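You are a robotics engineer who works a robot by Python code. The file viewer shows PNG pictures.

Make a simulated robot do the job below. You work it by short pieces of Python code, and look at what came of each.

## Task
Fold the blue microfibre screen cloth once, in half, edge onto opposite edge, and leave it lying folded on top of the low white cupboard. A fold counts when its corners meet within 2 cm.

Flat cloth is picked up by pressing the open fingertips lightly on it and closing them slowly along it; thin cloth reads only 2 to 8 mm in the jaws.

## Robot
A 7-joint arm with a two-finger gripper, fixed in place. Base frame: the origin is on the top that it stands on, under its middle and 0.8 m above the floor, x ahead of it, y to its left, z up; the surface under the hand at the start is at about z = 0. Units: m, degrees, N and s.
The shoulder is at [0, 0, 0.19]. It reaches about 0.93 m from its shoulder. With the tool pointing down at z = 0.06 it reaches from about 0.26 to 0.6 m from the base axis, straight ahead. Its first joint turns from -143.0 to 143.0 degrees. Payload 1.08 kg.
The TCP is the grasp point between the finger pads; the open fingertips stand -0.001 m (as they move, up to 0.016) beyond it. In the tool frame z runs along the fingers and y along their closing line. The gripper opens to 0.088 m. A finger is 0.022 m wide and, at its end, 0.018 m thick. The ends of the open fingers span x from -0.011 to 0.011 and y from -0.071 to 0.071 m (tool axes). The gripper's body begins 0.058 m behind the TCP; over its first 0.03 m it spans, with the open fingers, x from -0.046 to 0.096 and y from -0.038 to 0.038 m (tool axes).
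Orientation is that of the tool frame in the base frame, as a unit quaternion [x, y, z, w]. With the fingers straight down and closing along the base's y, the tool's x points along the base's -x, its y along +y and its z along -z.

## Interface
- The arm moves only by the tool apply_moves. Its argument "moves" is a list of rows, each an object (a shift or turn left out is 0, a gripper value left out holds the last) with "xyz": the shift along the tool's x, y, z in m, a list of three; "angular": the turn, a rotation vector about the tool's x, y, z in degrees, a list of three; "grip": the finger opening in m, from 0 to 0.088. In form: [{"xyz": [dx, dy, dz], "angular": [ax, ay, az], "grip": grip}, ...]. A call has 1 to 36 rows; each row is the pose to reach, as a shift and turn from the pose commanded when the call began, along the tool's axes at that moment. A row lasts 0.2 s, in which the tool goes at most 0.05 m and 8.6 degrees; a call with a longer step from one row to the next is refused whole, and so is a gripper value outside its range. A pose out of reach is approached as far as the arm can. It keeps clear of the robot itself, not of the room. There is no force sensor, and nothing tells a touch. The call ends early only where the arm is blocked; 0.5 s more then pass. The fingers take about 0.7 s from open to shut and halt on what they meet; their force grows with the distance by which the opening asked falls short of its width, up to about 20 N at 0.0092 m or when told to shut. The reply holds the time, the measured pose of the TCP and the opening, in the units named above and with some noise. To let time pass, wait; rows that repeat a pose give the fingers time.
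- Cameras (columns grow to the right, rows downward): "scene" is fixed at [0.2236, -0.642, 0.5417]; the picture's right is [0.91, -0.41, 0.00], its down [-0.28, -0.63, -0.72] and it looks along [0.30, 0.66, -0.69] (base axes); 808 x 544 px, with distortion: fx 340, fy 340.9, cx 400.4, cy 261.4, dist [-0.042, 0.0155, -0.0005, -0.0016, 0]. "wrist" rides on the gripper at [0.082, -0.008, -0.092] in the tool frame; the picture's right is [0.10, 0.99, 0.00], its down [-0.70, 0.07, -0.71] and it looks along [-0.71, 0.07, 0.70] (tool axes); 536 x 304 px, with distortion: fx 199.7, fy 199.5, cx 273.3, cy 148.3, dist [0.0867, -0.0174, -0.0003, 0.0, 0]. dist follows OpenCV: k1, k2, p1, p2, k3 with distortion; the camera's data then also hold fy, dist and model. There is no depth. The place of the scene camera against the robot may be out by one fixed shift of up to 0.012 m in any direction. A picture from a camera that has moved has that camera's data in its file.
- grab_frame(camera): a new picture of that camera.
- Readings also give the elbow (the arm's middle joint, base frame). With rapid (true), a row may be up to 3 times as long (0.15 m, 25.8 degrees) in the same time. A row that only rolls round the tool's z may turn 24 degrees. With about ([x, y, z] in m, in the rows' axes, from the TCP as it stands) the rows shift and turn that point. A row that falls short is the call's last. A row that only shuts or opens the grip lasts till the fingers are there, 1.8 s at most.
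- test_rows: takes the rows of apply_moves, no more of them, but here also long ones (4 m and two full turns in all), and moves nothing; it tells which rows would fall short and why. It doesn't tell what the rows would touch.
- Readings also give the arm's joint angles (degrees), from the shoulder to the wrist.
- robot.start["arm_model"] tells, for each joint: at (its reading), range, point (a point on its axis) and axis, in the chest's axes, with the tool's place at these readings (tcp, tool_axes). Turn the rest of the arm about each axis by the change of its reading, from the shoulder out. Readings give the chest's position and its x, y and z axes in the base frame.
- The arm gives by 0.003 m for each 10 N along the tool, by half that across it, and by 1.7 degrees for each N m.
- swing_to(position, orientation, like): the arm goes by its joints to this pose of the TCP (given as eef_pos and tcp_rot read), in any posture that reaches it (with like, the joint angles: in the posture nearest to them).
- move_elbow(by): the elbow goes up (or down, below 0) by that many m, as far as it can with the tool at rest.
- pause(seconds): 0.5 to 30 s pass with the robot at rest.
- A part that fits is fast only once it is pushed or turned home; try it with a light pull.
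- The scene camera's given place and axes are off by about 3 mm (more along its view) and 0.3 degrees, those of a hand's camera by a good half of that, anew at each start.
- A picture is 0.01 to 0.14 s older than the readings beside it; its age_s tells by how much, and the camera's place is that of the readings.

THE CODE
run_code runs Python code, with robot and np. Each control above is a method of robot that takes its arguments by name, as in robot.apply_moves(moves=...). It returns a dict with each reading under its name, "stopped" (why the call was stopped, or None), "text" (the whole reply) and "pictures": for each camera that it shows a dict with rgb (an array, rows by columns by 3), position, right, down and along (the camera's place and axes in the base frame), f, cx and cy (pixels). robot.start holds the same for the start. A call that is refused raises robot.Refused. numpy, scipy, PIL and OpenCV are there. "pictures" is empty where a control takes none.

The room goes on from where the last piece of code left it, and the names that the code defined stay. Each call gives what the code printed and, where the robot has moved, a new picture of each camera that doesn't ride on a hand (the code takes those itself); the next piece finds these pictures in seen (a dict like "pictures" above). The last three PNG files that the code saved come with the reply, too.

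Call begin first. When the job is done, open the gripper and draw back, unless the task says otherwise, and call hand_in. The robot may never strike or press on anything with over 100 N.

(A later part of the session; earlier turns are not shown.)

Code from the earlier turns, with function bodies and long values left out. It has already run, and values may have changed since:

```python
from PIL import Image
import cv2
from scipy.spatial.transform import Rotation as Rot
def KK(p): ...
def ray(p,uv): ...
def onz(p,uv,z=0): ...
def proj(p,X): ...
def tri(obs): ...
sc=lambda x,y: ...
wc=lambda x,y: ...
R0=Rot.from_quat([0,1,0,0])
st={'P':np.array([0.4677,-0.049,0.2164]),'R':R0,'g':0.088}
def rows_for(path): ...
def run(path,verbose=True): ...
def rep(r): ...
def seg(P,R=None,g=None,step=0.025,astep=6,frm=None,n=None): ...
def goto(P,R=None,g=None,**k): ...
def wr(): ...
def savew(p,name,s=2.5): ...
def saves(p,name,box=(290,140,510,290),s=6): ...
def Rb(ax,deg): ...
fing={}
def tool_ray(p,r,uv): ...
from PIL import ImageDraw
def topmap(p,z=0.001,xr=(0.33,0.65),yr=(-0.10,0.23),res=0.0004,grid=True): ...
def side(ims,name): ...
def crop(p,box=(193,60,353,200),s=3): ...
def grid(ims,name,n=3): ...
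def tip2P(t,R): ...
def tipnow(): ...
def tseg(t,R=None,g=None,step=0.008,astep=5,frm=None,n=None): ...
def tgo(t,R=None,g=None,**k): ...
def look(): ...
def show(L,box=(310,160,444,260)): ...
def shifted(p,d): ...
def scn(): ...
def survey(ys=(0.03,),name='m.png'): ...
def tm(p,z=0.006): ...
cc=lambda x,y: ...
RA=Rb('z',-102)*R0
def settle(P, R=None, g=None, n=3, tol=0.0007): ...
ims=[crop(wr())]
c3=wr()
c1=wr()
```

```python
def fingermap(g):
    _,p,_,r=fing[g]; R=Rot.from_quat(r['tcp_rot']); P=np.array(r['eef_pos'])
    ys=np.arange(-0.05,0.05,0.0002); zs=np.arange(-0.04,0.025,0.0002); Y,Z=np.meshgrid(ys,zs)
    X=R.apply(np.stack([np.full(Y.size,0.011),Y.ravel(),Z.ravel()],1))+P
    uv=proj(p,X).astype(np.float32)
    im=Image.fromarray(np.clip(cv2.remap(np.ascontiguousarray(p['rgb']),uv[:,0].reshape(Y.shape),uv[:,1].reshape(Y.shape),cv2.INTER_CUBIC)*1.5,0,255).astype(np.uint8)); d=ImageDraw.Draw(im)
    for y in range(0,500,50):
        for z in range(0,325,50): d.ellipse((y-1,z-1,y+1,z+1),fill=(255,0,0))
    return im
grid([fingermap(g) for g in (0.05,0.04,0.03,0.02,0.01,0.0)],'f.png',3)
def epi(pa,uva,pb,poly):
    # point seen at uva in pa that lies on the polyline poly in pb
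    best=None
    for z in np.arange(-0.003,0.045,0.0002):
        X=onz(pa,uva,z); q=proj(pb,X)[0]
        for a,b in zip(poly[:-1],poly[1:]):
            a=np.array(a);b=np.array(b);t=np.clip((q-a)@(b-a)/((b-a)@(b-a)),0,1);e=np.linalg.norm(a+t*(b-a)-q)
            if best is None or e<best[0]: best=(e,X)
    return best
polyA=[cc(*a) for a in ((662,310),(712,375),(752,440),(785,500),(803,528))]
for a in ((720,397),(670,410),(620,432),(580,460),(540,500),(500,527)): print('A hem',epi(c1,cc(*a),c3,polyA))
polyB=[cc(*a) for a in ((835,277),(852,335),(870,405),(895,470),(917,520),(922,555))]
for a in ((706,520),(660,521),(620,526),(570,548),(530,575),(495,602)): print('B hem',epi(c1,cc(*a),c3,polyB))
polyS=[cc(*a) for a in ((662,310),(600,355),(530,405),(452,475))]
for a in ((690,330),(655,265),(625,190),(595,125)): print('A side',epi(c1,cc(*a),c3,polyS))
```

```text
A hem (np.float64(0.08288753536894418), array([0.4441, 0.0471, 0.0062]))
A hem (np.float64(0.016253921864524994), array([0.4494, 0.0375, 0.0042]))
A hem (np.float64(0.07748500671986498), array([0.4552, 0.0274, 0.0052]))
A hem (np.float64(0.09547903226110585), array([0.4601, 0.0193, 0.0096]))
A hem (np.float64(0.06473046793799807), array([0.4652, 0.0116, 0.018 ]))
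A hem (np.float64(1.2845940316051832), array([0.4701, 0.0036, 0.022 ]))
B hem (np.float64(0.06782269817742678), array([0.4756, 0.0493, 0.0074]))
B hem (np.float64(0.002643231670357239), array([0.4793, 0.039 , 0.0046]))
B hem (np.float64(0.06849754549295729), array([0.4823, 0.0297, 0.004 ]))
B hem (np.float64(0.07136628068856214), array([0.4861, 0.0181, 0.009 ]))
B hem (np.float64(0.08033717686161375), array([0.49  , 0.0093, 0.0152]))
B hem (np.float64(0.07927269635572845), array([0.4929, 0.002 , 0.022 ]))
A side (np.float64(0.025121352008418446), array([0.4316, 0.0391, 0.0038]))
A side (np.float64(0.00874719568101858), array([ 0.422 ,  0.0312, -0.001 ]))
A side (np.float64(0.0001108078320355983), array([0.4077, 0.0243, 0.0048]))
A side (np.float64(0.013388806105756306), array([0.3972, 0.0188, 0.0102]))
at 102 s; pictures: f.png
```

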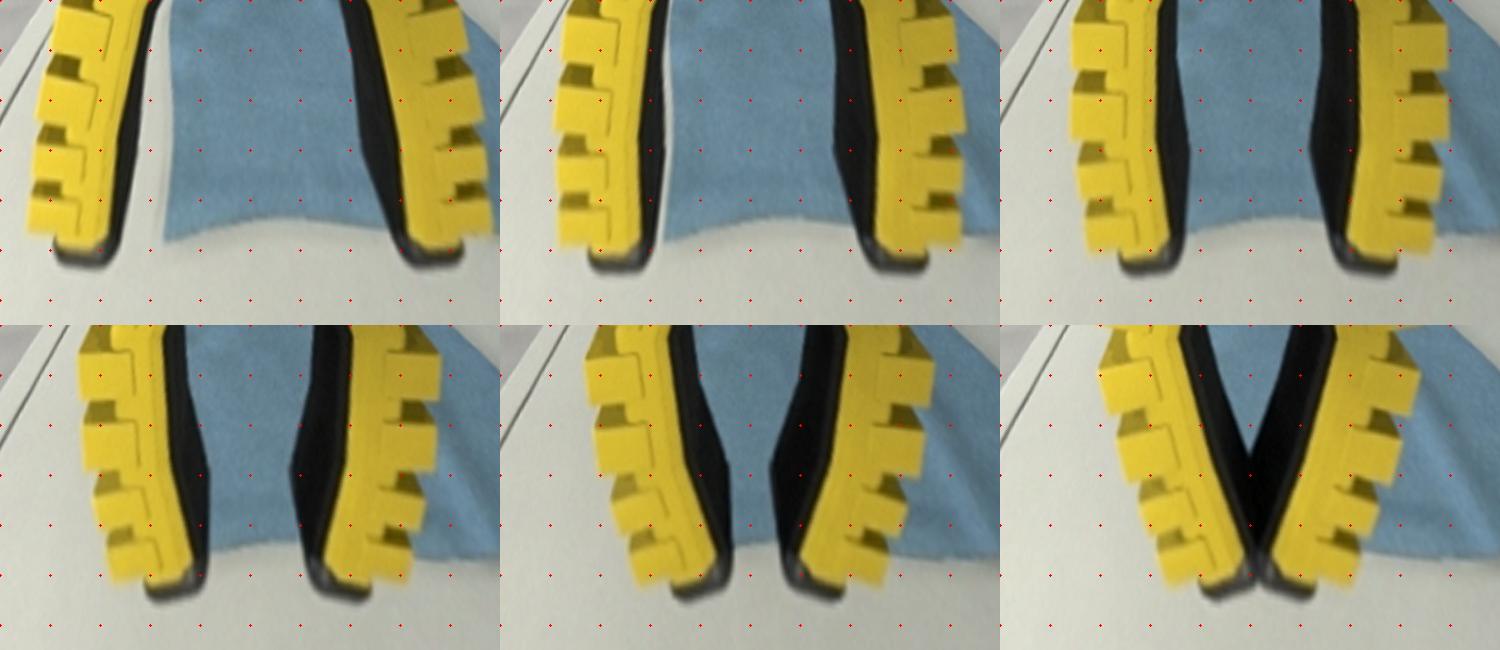

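```python
def yawR(dirv):
    # tool y along dirv (or against), camera as near as possible to the base side / wall side
    a=np.degrees(np.arctan2(dirv[1],dirv[0]))-90
    return a
def touch(xy,R,g,z0=0.026,zmin=0.013,extra=0.0015):
    goto([xy[0],xy[1],z0],R,g,step=0.008)
    z=z0
    while z>zmin:
        z-=0.0015
        r=run([(np.array([xy[0],xy[1],z]),R,g)]*2,False)
        if r['eef_pos'][2]-z>extra and z<0.019: break
    rep(r); return r
Rt=Rb('y',-1.2)*Rb('z',-90)*R0   # tool y = +x, the +x finger a little higher
print(Rt.apply([0,1,0]))
goto([0.479,0.036,0.05],Rt,0.008,astep=12)
touch((0.479,0.036),Rt,0.008)
ims=[crop(wr())]; ss=[crop(scn(),(330,180,440,255),5)]
for k in (1,2):
    g=0.008+0.008*k
    run(seg([0.479+0.004*k,0.036,st['P'][2]],g=g,n=3)); ims.append(crop(wr())); ss.append(crop(scn(),(330,180,440,255),5))
grid(ims,'g.png',3); grid(ss,'s.png',3)
```

```text
[0.9998 0.     0.0209]
Traceback (most recent call last):
  File "code23", line 16, in <module>
    goto([0.479,0.036,0.05],Rt,0.008,astep=12)
    ~~~~^^^^^^^^^^^^^^^^^^^^^^^^^^^^^^^^^^^^^^
  File "code3", line 30, in goto
    def goto(P,R=None,g=None,**k): return run(seg(P,R,g,**k))
                                          ~~~^^^^^^^^^^^^^^^^
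  File "code3", line 15, in run
    r=robot.apply_moves(moves=rows_for(ch))
Refused: row 1 steps farther than a row can; nothing moved
at 102 s; pictures: scene
```

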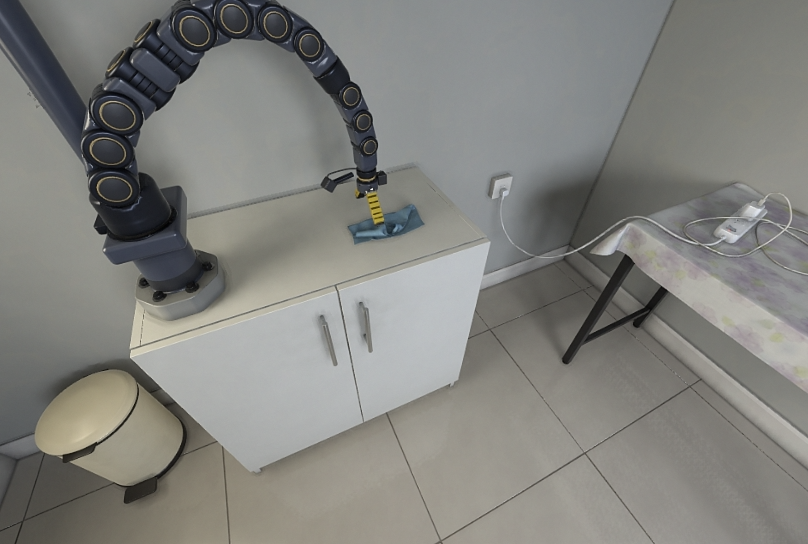

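```python
goto([0.479,0.036,0.056],Rt,0.008,astep=8)
touch((0.479,0.036),Rt,0.008)
ims=[crop(wr())]; ss=[crop(scn(),(330,180,440,255),5)]
for k in (1,2):
    g=0.008+0.008*k
    run(seg([0.479+0.004*k,0.036,st['P'][2]],g=g,n=3)); ims.append(crop(wr())); ss.append(crop(scn(),(330,180,440,255),5))
grid(ims,'g.png',3); grid(ss,'s.png',3)
```

```text
t 105.2 pos [0.4791 0.0364 0.0549] err mm [ 0.1  0.4 -1.1] rot err [ 0.1  0.1 -0.2] w 0.0096 q [2.9, 20.8, -6.9, 19.0, 9.7, 13.4, 92.4]
t 106.3 pos [0.4798 0.0354 0.0234] err mm [ 0.8 -0.6 -2.6] rot err [ 0.1 -0.   0. ] w 0.0096 q [3.6, 22.4, -7.3, 18.5, 8.9, 12.4, 92.9]
t 110.5 pos [0.4795 0.0358 0.0163] err mm [ 0.5 -0.2  2.3] rot err [ 0.  -0.1 -0.2] w 0.0107 q [3.7, 22.8, -7.4, 18.4, 8.7, 12.1, 93.2]
t 111.8 pos [0.483  0.0364 0.0165] err mm [0.  0.4 2.5] rot err [-0.1 -0.5 -0.3] w 0.0183 q [3.9, 22.9, -7.4, 18.2, 8.6, 12.2, 93.5]
t 112.5 pos [0.4851 0.0365 0.0165] err mm [-1.9  0.5  2.5] rot err [ 0.2  0.1 -0.3] w 0.0244 q [4.0, 23.1, -7.4, 17.7, 8.4, 12.7, 93.5]
at 113 s; pictures: scene, g.png, s.png
```

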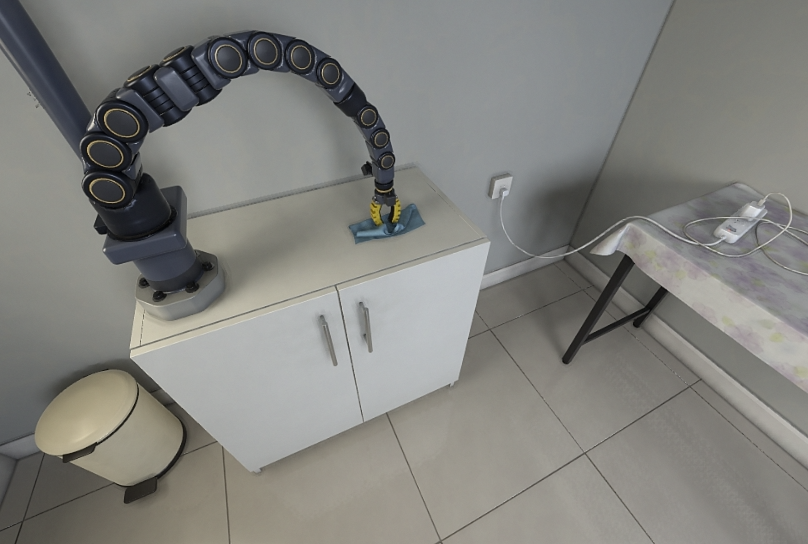

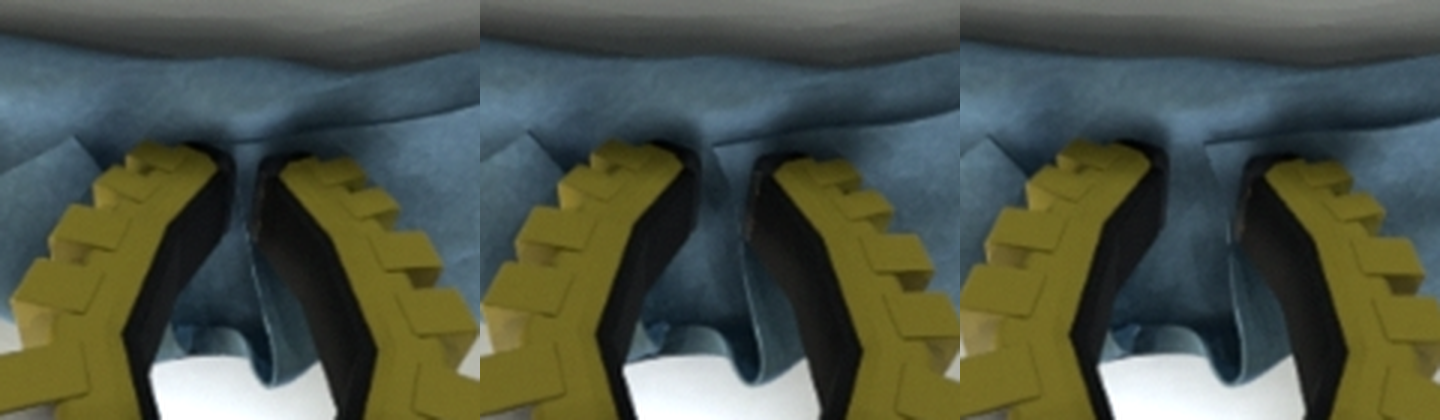

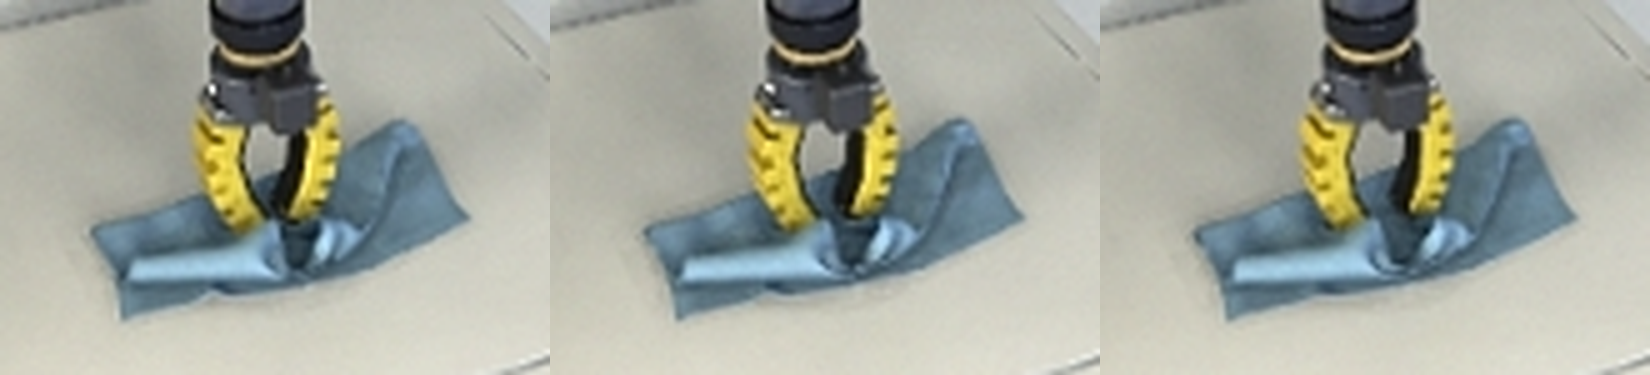

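```python
goto([0.487,0.036,0.06],Rb('z',-90)*R0,step=0.008)
goto([0.48,0.02,0.055],g=0.06); robot.pause(seconds=0.5); c3=wr()
goto([0.47,-0.012,0.055],R0,astep=8); robot.pause(seconds=0.5); c1=wr()
for i,c in enumerate((c1,c3)): crop(c,(113,0,433,220),4).save(f'w{i}.png')
side([tm(c1,0.004),tm(c3,0.004)],'m.png')
```

```text
t 114.2 pos [0.4878 0.0364 0.0574] err mm [ 0.8  0.4 -2.6] rot err [-0.1 -0.2 -0.2] w 0.0257 q [3.6, 21.3, -7.1, 17.8, 8.8, 14.7, 92.9]
t 114.9 pos [0.4799 0.0211 0.053 ] err mm [-0.1  1.1 -2. ] rot err [-0.1 -0.2 -0.2] w 0.0613 q [4.3, 21.0, -6.3, 18.7, 8.5, 13.9, 90.7]
t 118.3 pos [ 0.4687 -0.0127  0.0525] err mm [-1.3 -0.7 -2.5] rot err [ 0.2 -0.1  0.2] w 0.0613 q [-1.2, 20.5, 2.7, 19.9, -3.7, 12.9, -0.8]
at 119 s; pictures: scene, w0.png, w1.png, m.png
```

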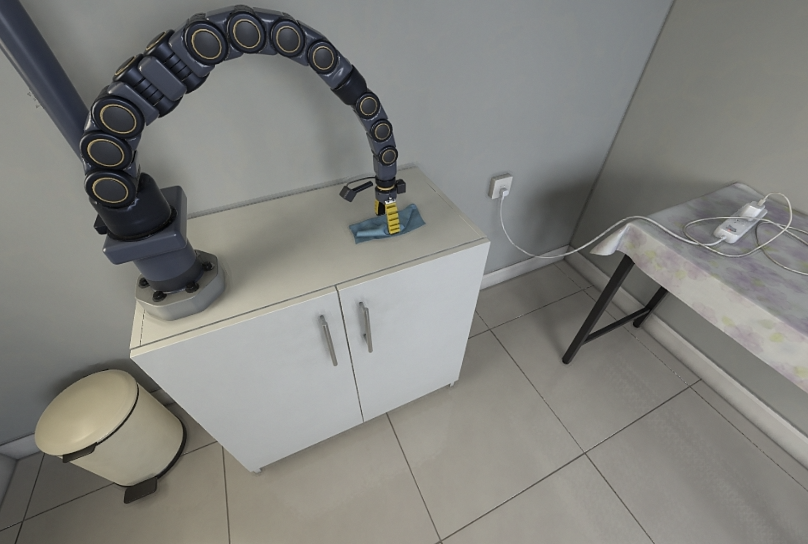

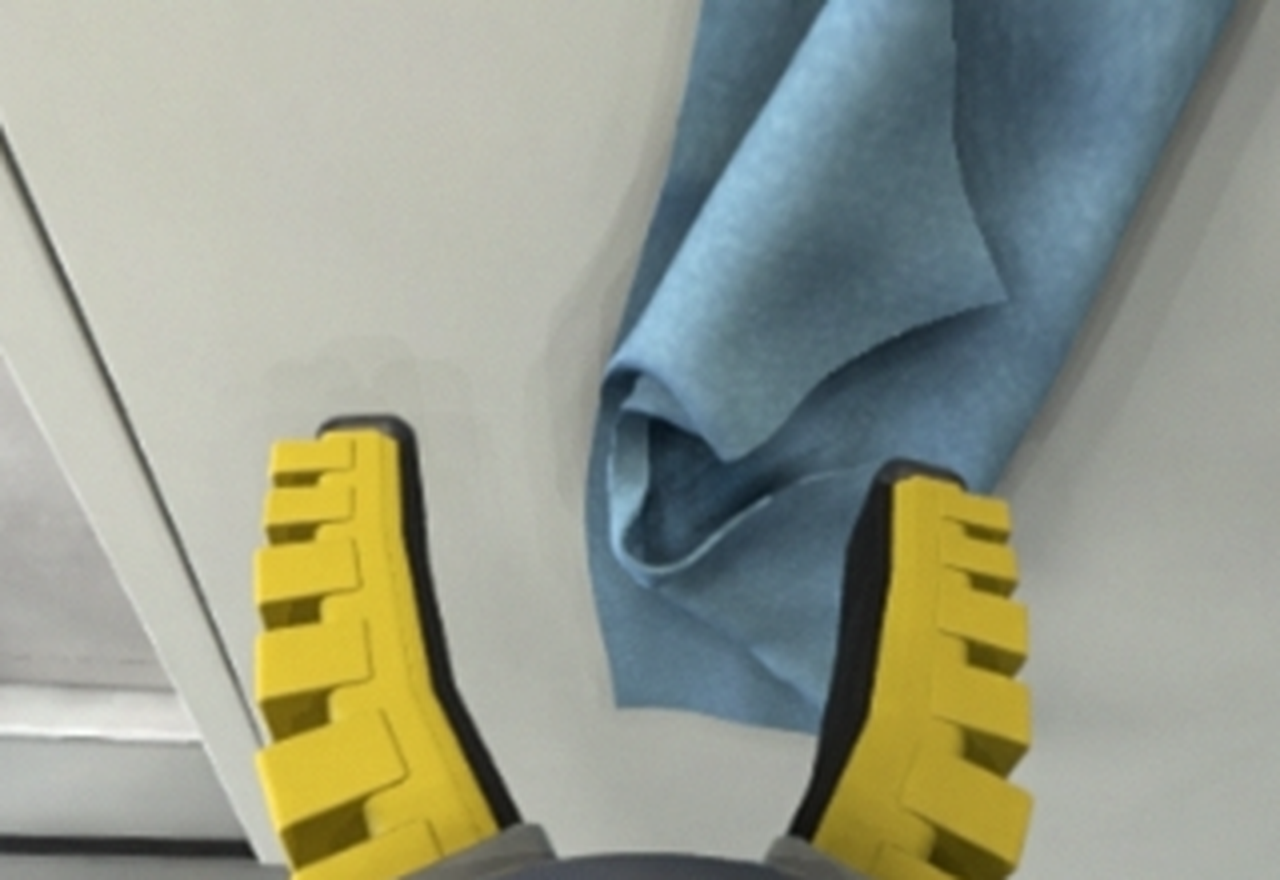

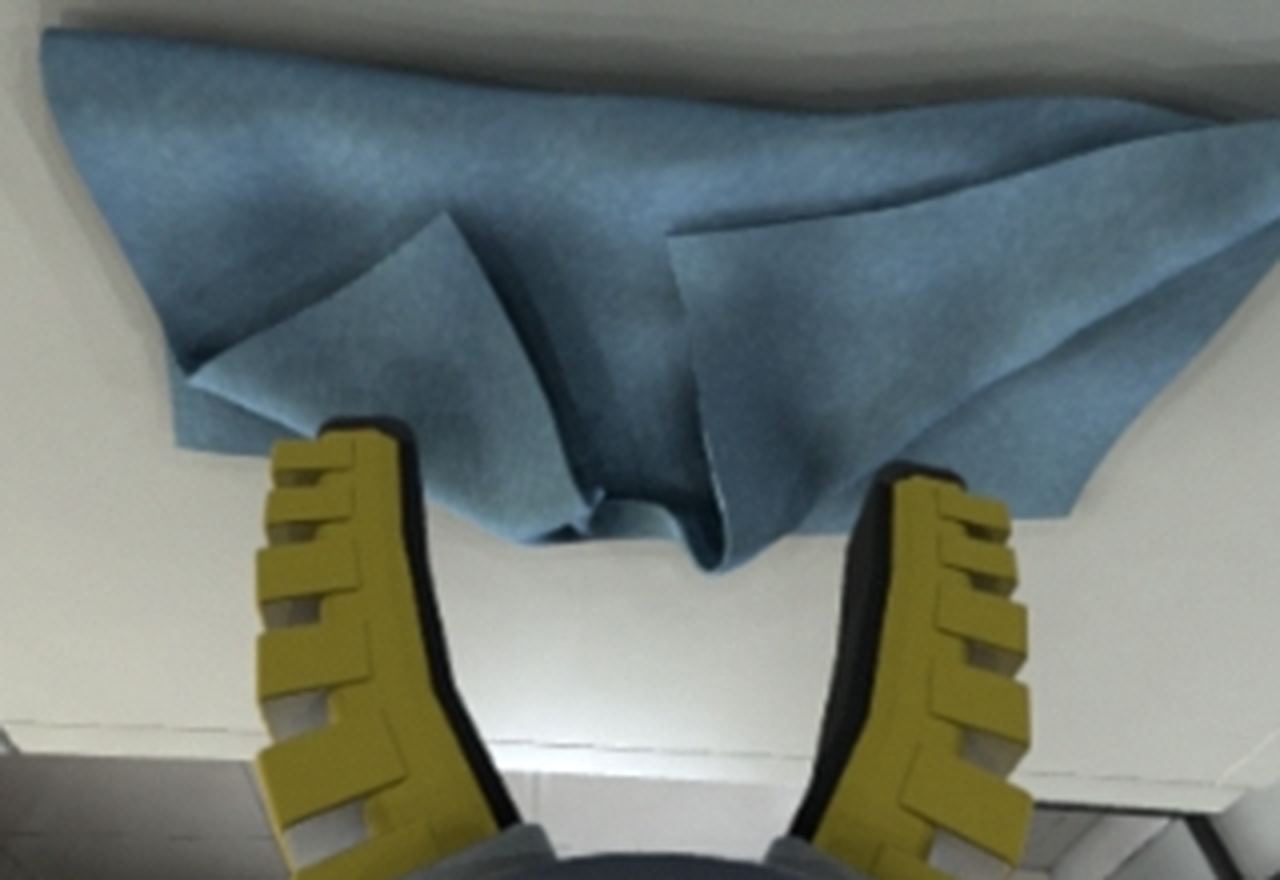

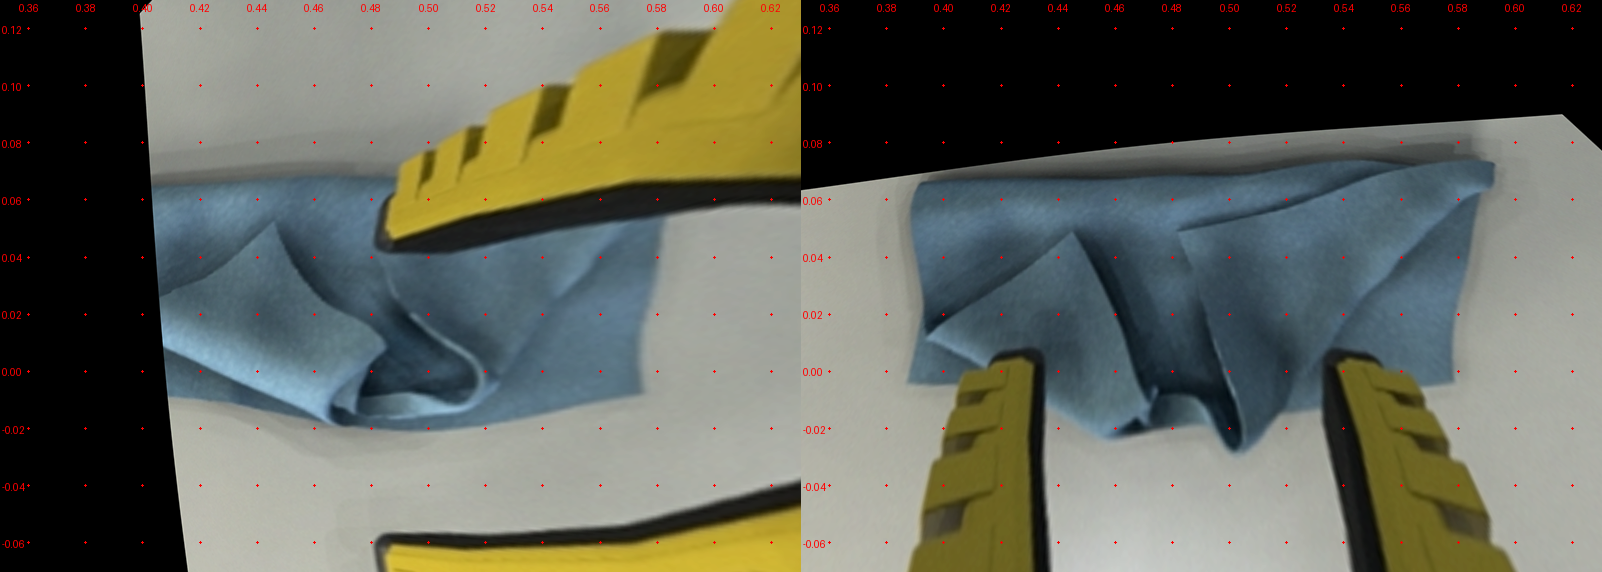

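```python
goto([0.4815,-0.012,0.045],R0,0.02,step=0.008)
goto([0.4815,-0.012,0.026],step=0.005)
r=settle([0.4815,-0.012,0.0187])
ims=[crop(wr())]
for g in (0.013,0.007,0.0):
    r=run(seg(st['P'],g=g,n=2),False); print(g,r['width'],r['eef_pos']); ims.append(crop(wr()))
tgo([0.4815,-0.008,0.025],step=0.005); ims.append(crop(wr()))
grid(ims,'g.png',3); saves(scn(),'s.png',(320,170,454,270),8)
```

```text
t 119.6 pos [ 0.4794 -0.0116  0.0422] err mm [-2.1  0.4 -2.8] rot err [0.1 0.  0.1] w 0.0209 q [-1.6, 21.6, 2.8, 18.6, -3.3, 13.6, -1.0]
t 120.8 pos [ 0.482  -0.0113  0.0239] err mm [ 0.5  0.7 -2.1] rot err [ 0.1 -0.1  0.1] w 0.0209 q [-1.8, 22.6, 2.8, 18.2, -3.0, 13.2, -1.2]
t 121.5 pos [ 0.4814 -0.0122  0.0187] err mm [-0.1 -0.2  0. ] rot err [ 0.1 -0.1  0.1] w 0.0219 q [-1.8, 23.0, 2.9, 18.1, -3.0, 12.9, -1.3]
at [0.4814, -0.0122, 0.0187] cmd [ 0.4815 -0.012   0.0187] 0.0219
0.013 0.014 [0.4813, -0.0121, 0.0187]
0.007 0.0089 [0.4813, -0.0122, 0.0187]
0.0 0.0036 [0.4814, -0.0122, 0.0187]
t 129.9 pos [ 0.4821 -0.0093  0.0392] err mm [ 0.6 -1.3  0.2] rot err [ 0.1 -0.1  0.1] w 0.0036 q [-1.8, 21.9, 2.7, 18.3, -3.0, 13.6, -0.8]
at 130 s; pictures: scene, g.png, s.png
```

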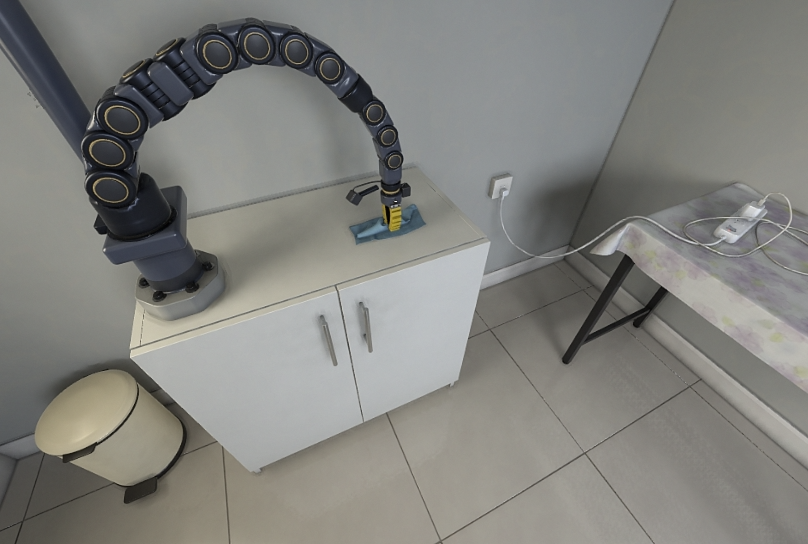

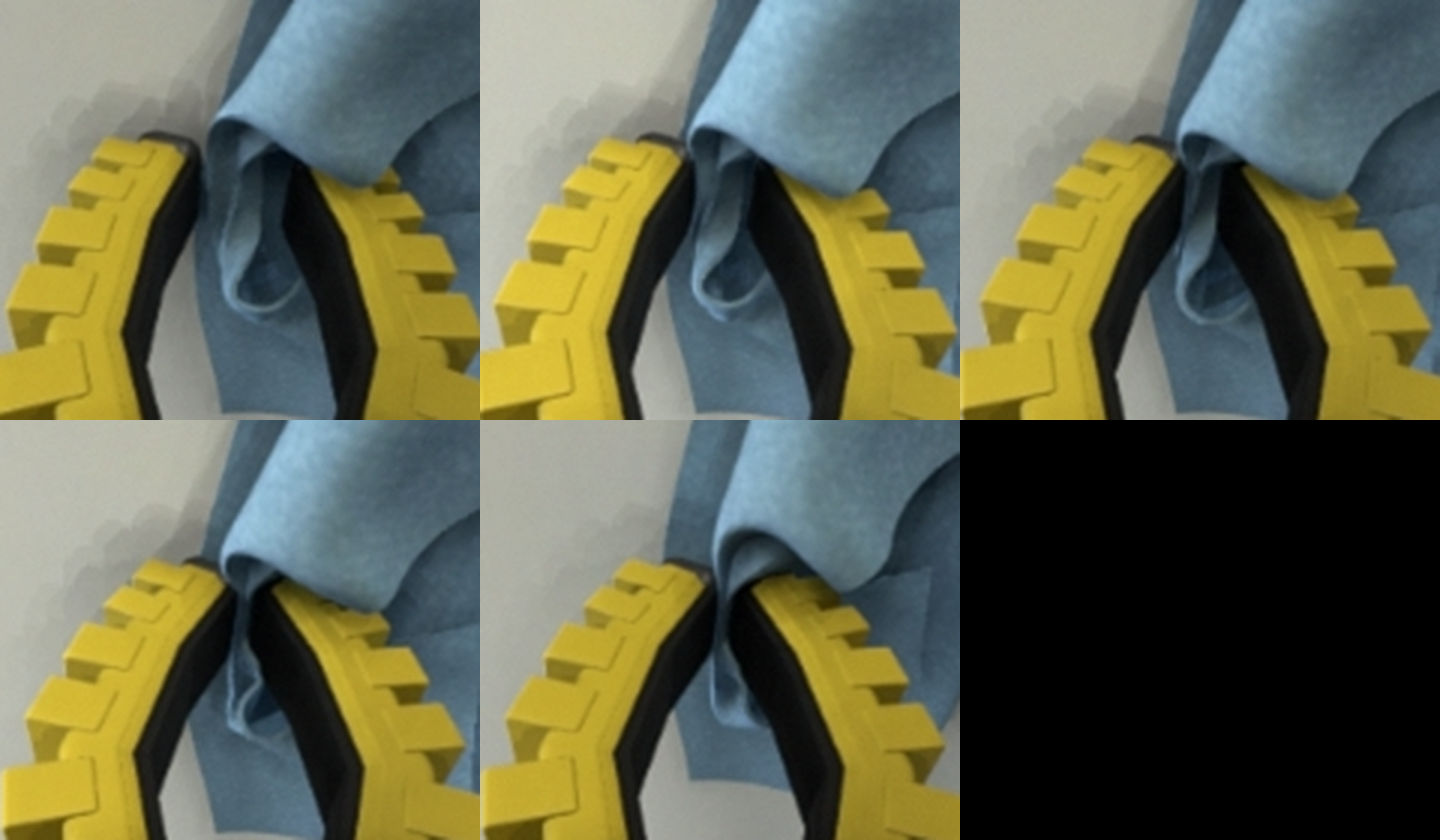

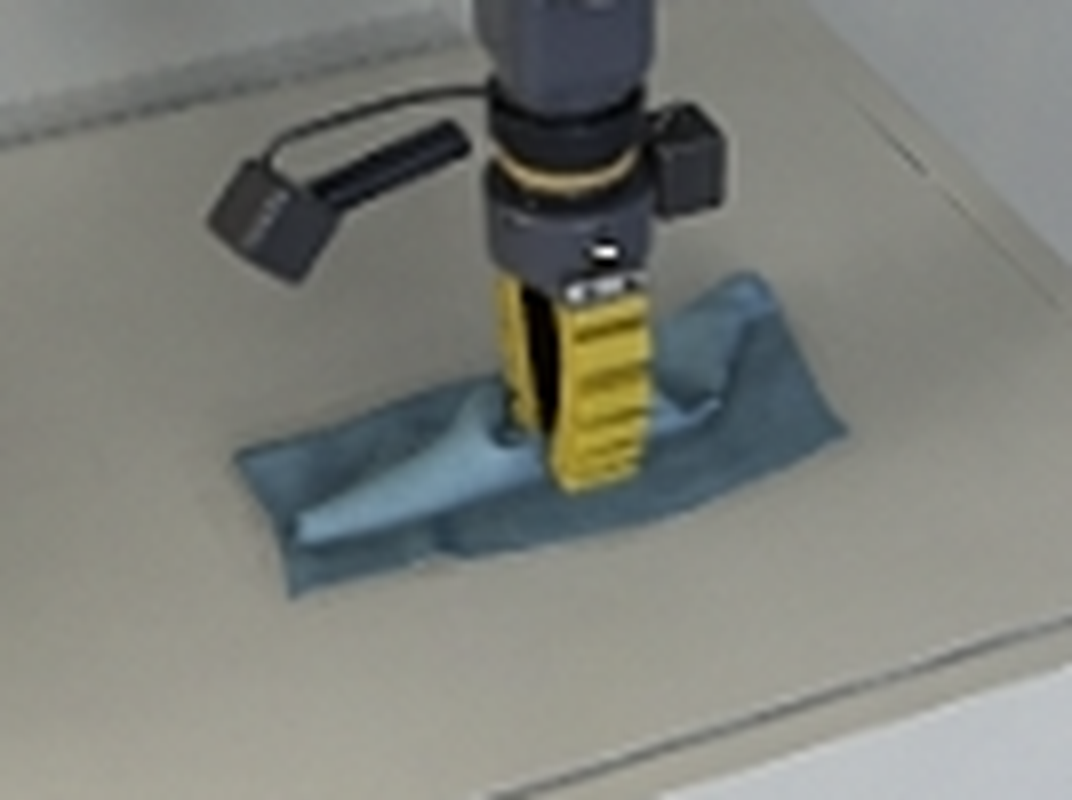

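```python
L=[]
path=[];cur=(tipnow(),R0,0.0)
for t in ([0.4815,0.008,0.052],[0.4815,0.035,0.072],[0.4815,0.065,0.080]):
    path+=tseg(t,frm=cur,step=0.007); cur=(np.array(t),R0,0.0)
run(path); L.append(look())
tgo([0.4815,0.098,0.076],step=0.007); L.append(look())
show(L,(320,165,454,265))
```

```text
t 133.2 pos [0.4819 0.0661 0.0909] err mm [ 0.4  1.1 -3.1] rot err [ 0.2 -0.1  0. ] w 0.0036 q [-7.2, 19.6, -0.4, 18.3, 0.9, 15.9, 7.3]
t 134.9 pos [0.4805 0.0992 0.0898] err mm [-1.   1.2 -0.2] rot err [0.2 0.  0.1] w 0.0036 q [-9.6, 20.0, -1.7, 17.9, 2.6, 16.1, 10.9]
at 135 s; pictures: scene, s.png, g.png
```

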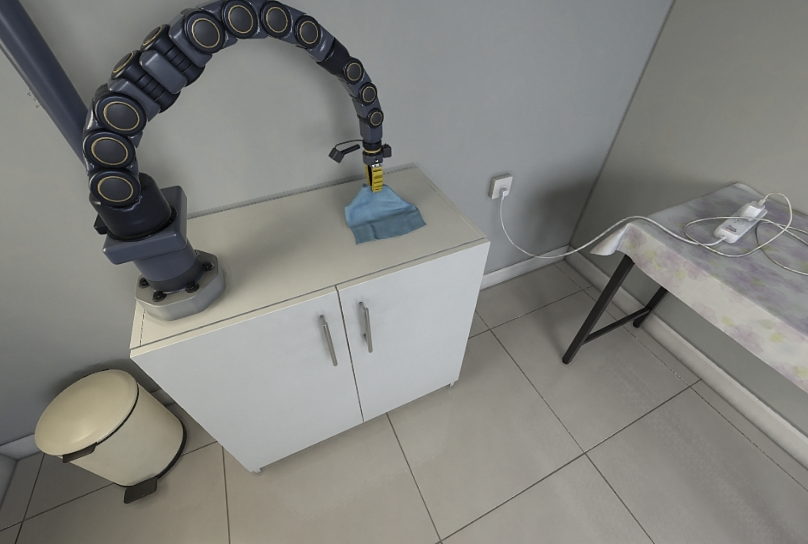

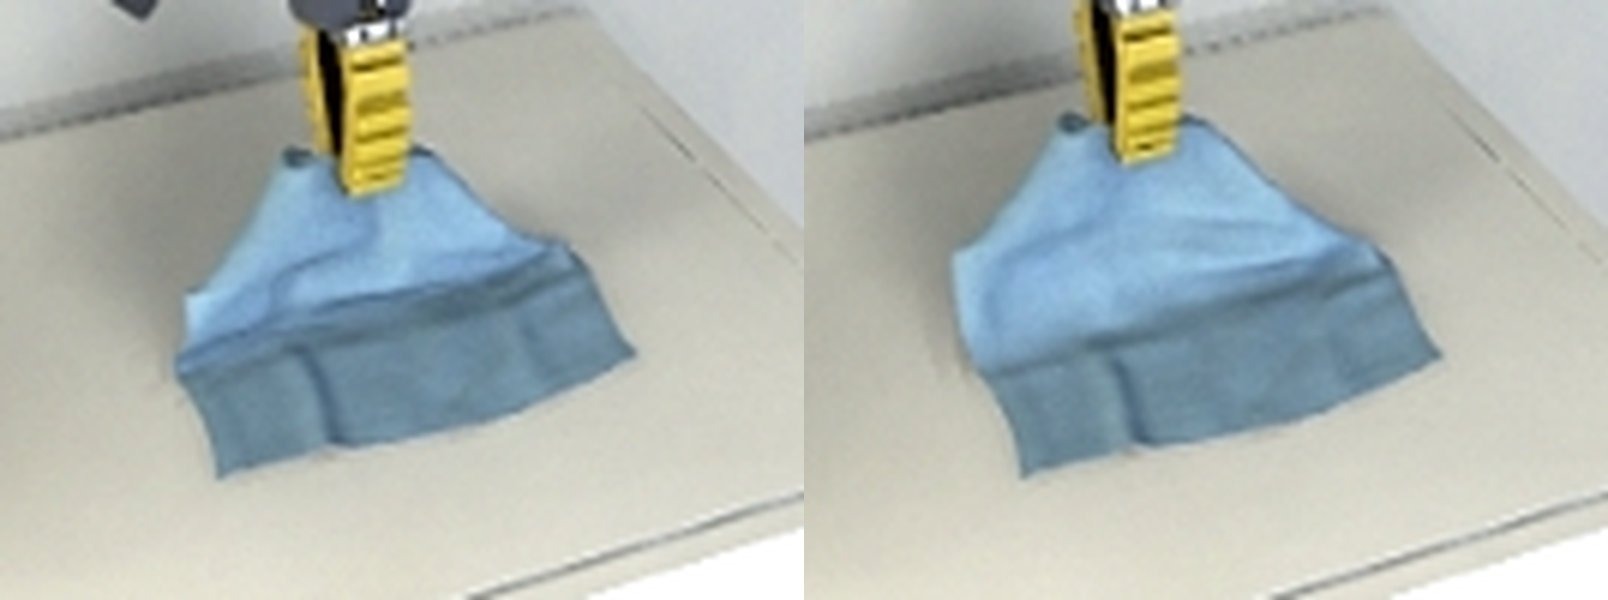

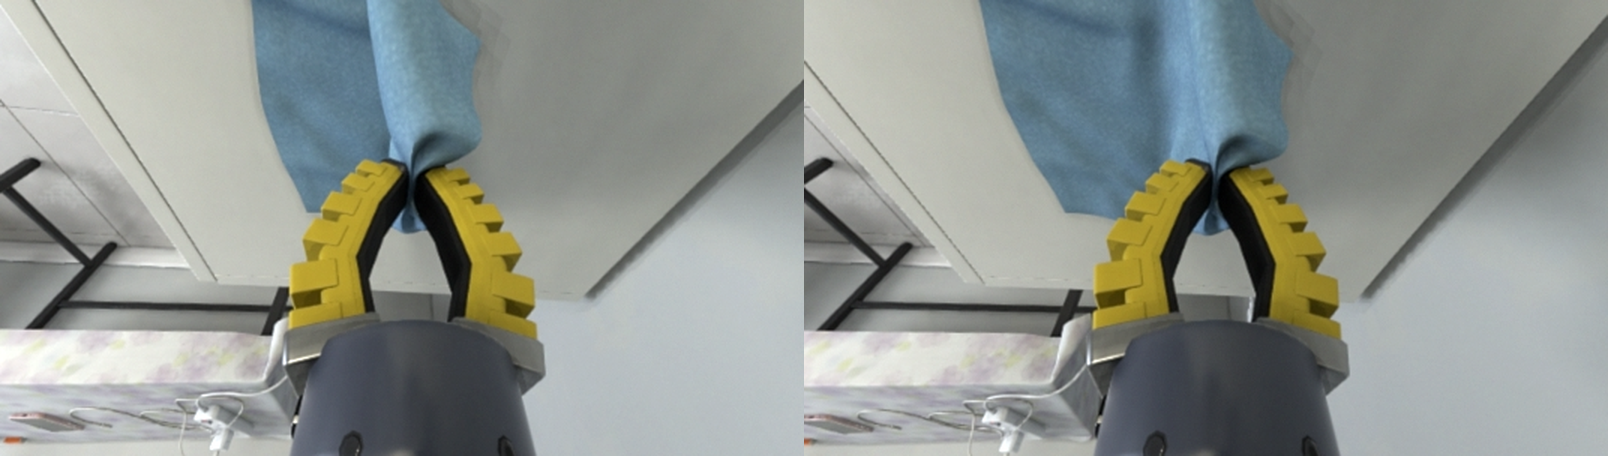

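```python
L=[]
tgo([0.4815,0.102,0.058],step=0.006); L.append(look())
tgo([0.4815,0.070,0.056],step=0.006); L.append(look())
tgo([0.4815,0.040,0.045],step=0.006); L.append(look())
tgo([0.4815,0.022,0.028],step=0.006); L.append(look())
show(L,(320,165,454,265))
side([tm(L[-1][1],0.004),tm(L[-1][0],0.004)],'m.png')
```

```text
t 136.5 pos [0.4801 0.1014 0.0697] err mm [-1.4 -0.6 -2.3] rot err [0.1 0.  0.1] w 0.0036 q [-9.8, 21.0, -1.9, 17.7, 2.8, 15.5, 11.4]
t 138.0 pos [0.4814 0.07   0.0696] err mm [-0.1  0.  -0.4] rot err [ 0.2 -0.1  0. ] w 0.0036 q [-7.4, 20.6, -0.6, 18.3, 1.2, 14.9, 7.7]
t 139.7 pos [0.4806 0.0406 0.0568] err mm [-0.9  0.6 -2.2] rot err [ 0.2 -0.1  0.1] w 0.0036 q [-5.2, 21.0, 0.5, 18.6, -0.3, 14.2, 4.6]
t 141.2 pos [0.4802 0.0233 0.0417] err mm [-1.3  1.3 -0.3] rot err [0.2 0.  0.1] w 0.0036 q [-4.0, 21.7, 1.2, 18.5, -1.2, 13.5, 2.7]
at 141 s; pictures: scene, s.png, g.png, m.png
```

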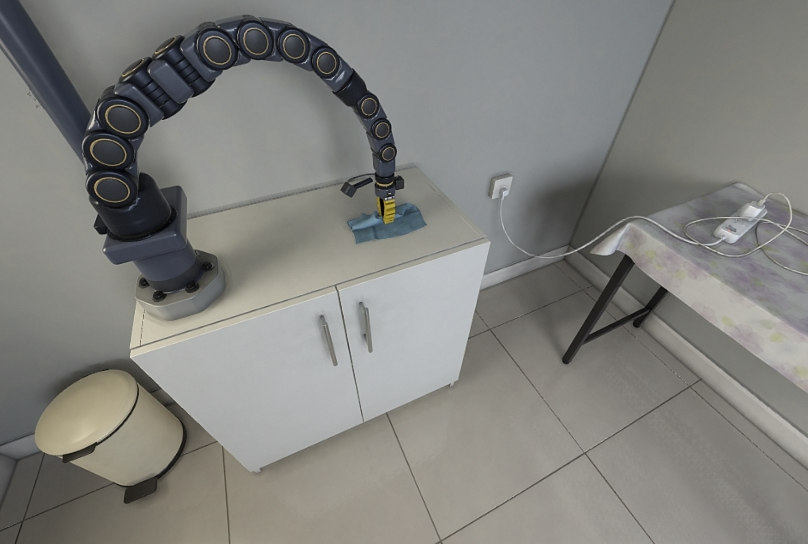

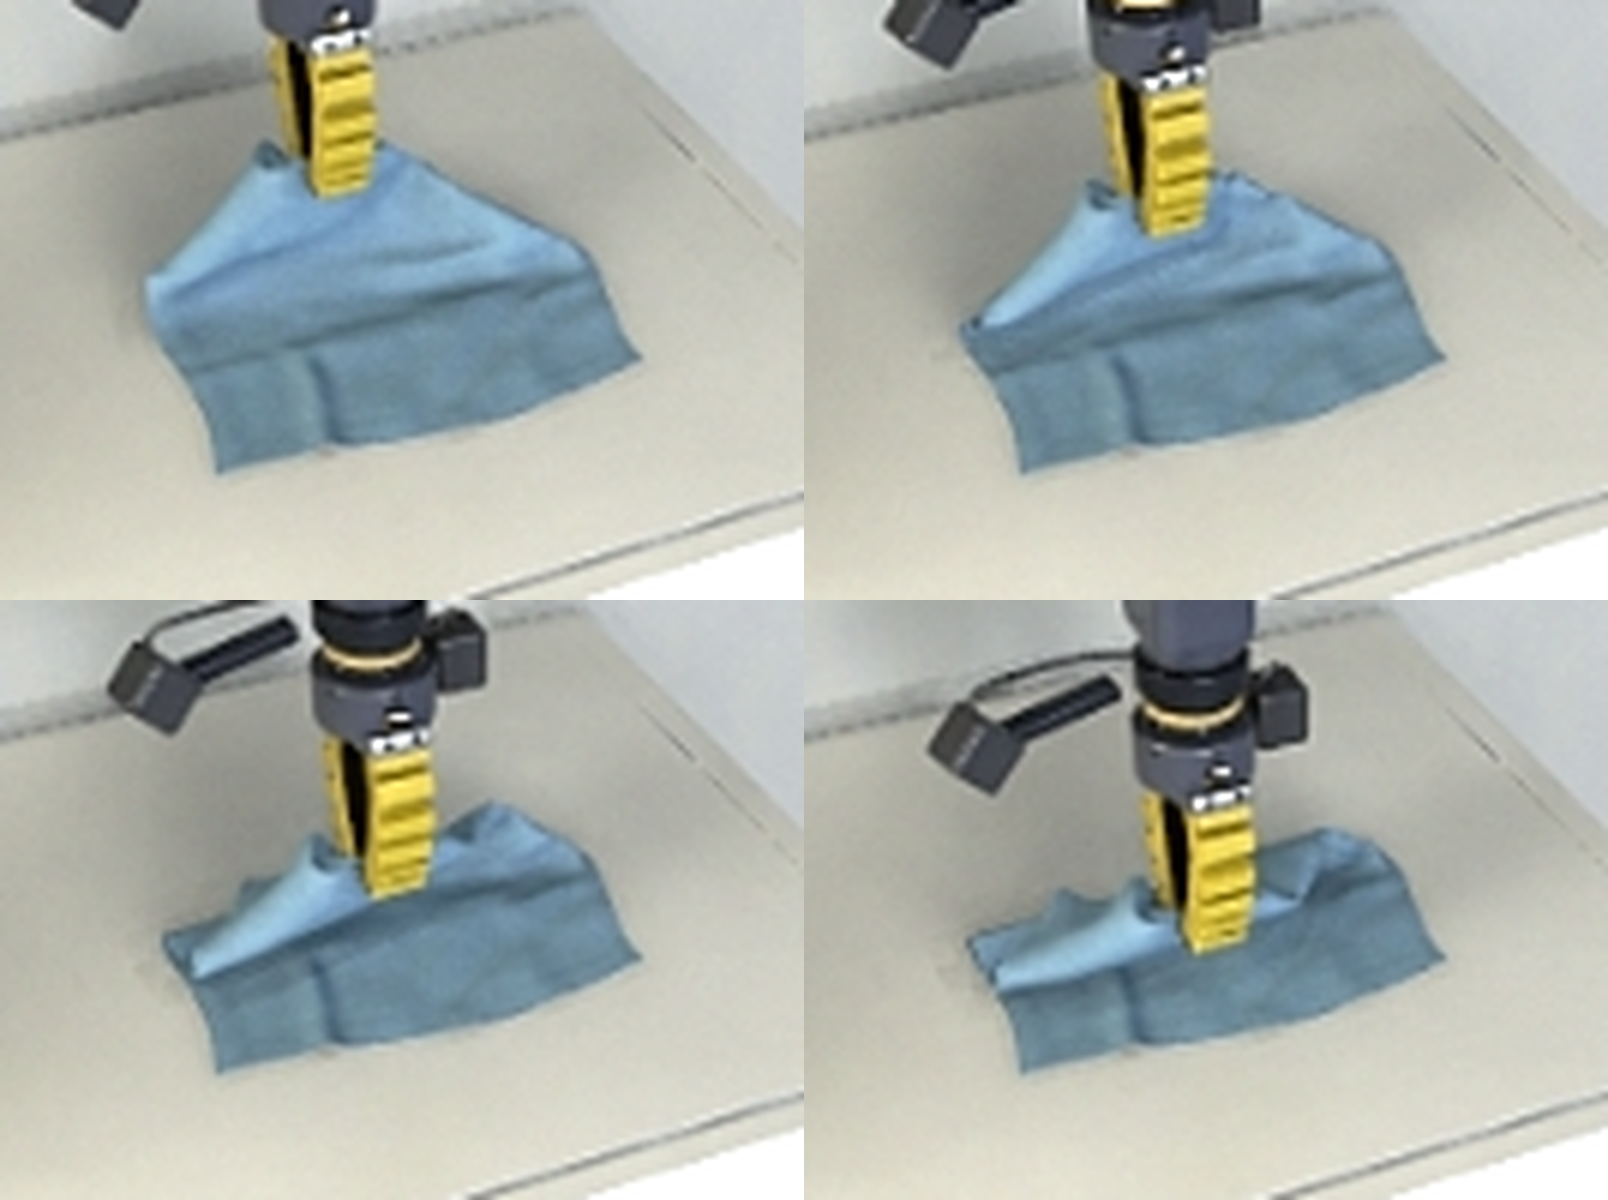

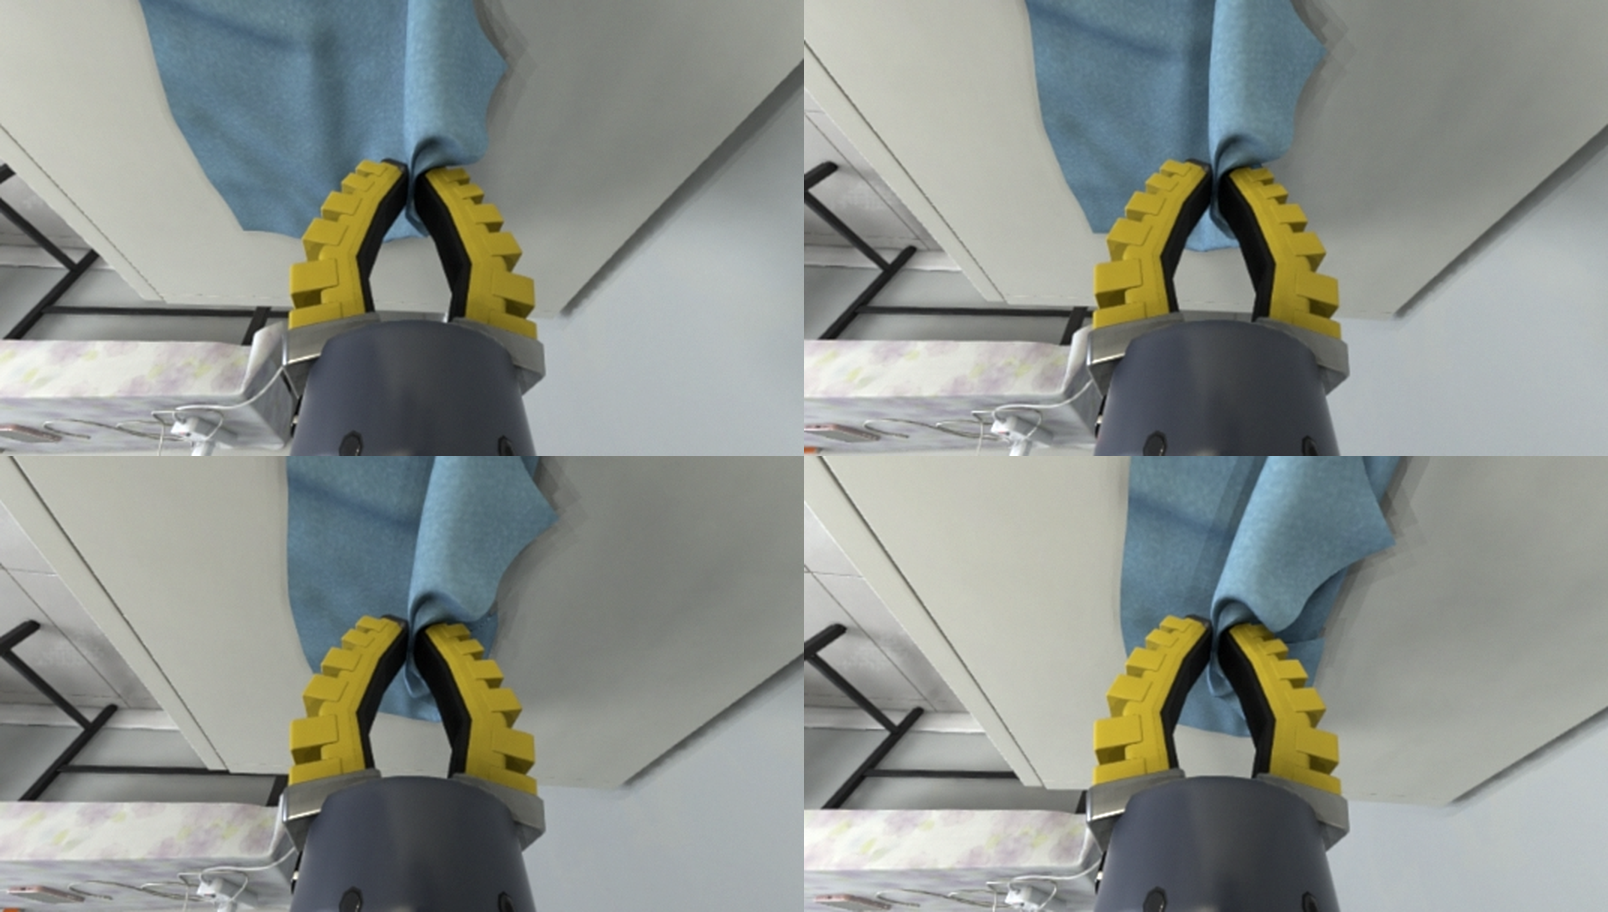

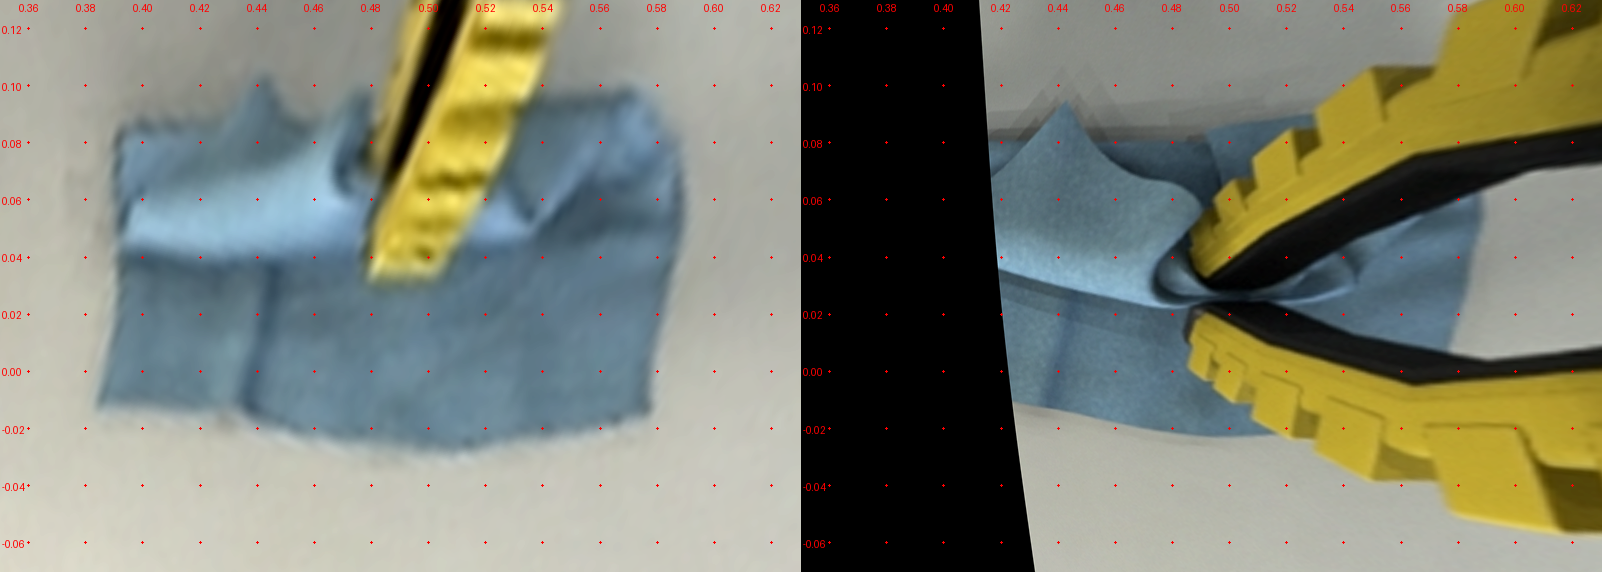

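```python
L=[]
tgo([0.4815,0.028,0.018],step=0.004); L.append(look())
tgo([0.4815,0.038,0.012],step=0.004); L.append(look())
show(L,(320,165,454,265))
side([tm(L[-1][1],0.004),tm(L[-1][0],0.004)],'m.png')
```

```text
t 142.1 pos [0.4818 0.0294 0.0314] err mm [ 0.3  1.4 -0.6] rot err [ 0.1 -0.1  0.1] w 0.0036 q [-4.4, 22.4, 1.0, 18.2, -0.9, 13.4, 3.2]
t 143.3 pos [0.4807 0.0388 0.0246] err mm [-0.8  0.8 -1.4] rot err [ 0.1 -0.1  0.1] w 0.0036 q [-5.1, 22.7, 0.6, 18.1, -0.3, 13.1, 4.3]
at 143 s; pictures: scene, s.png, g.png, m.png
```

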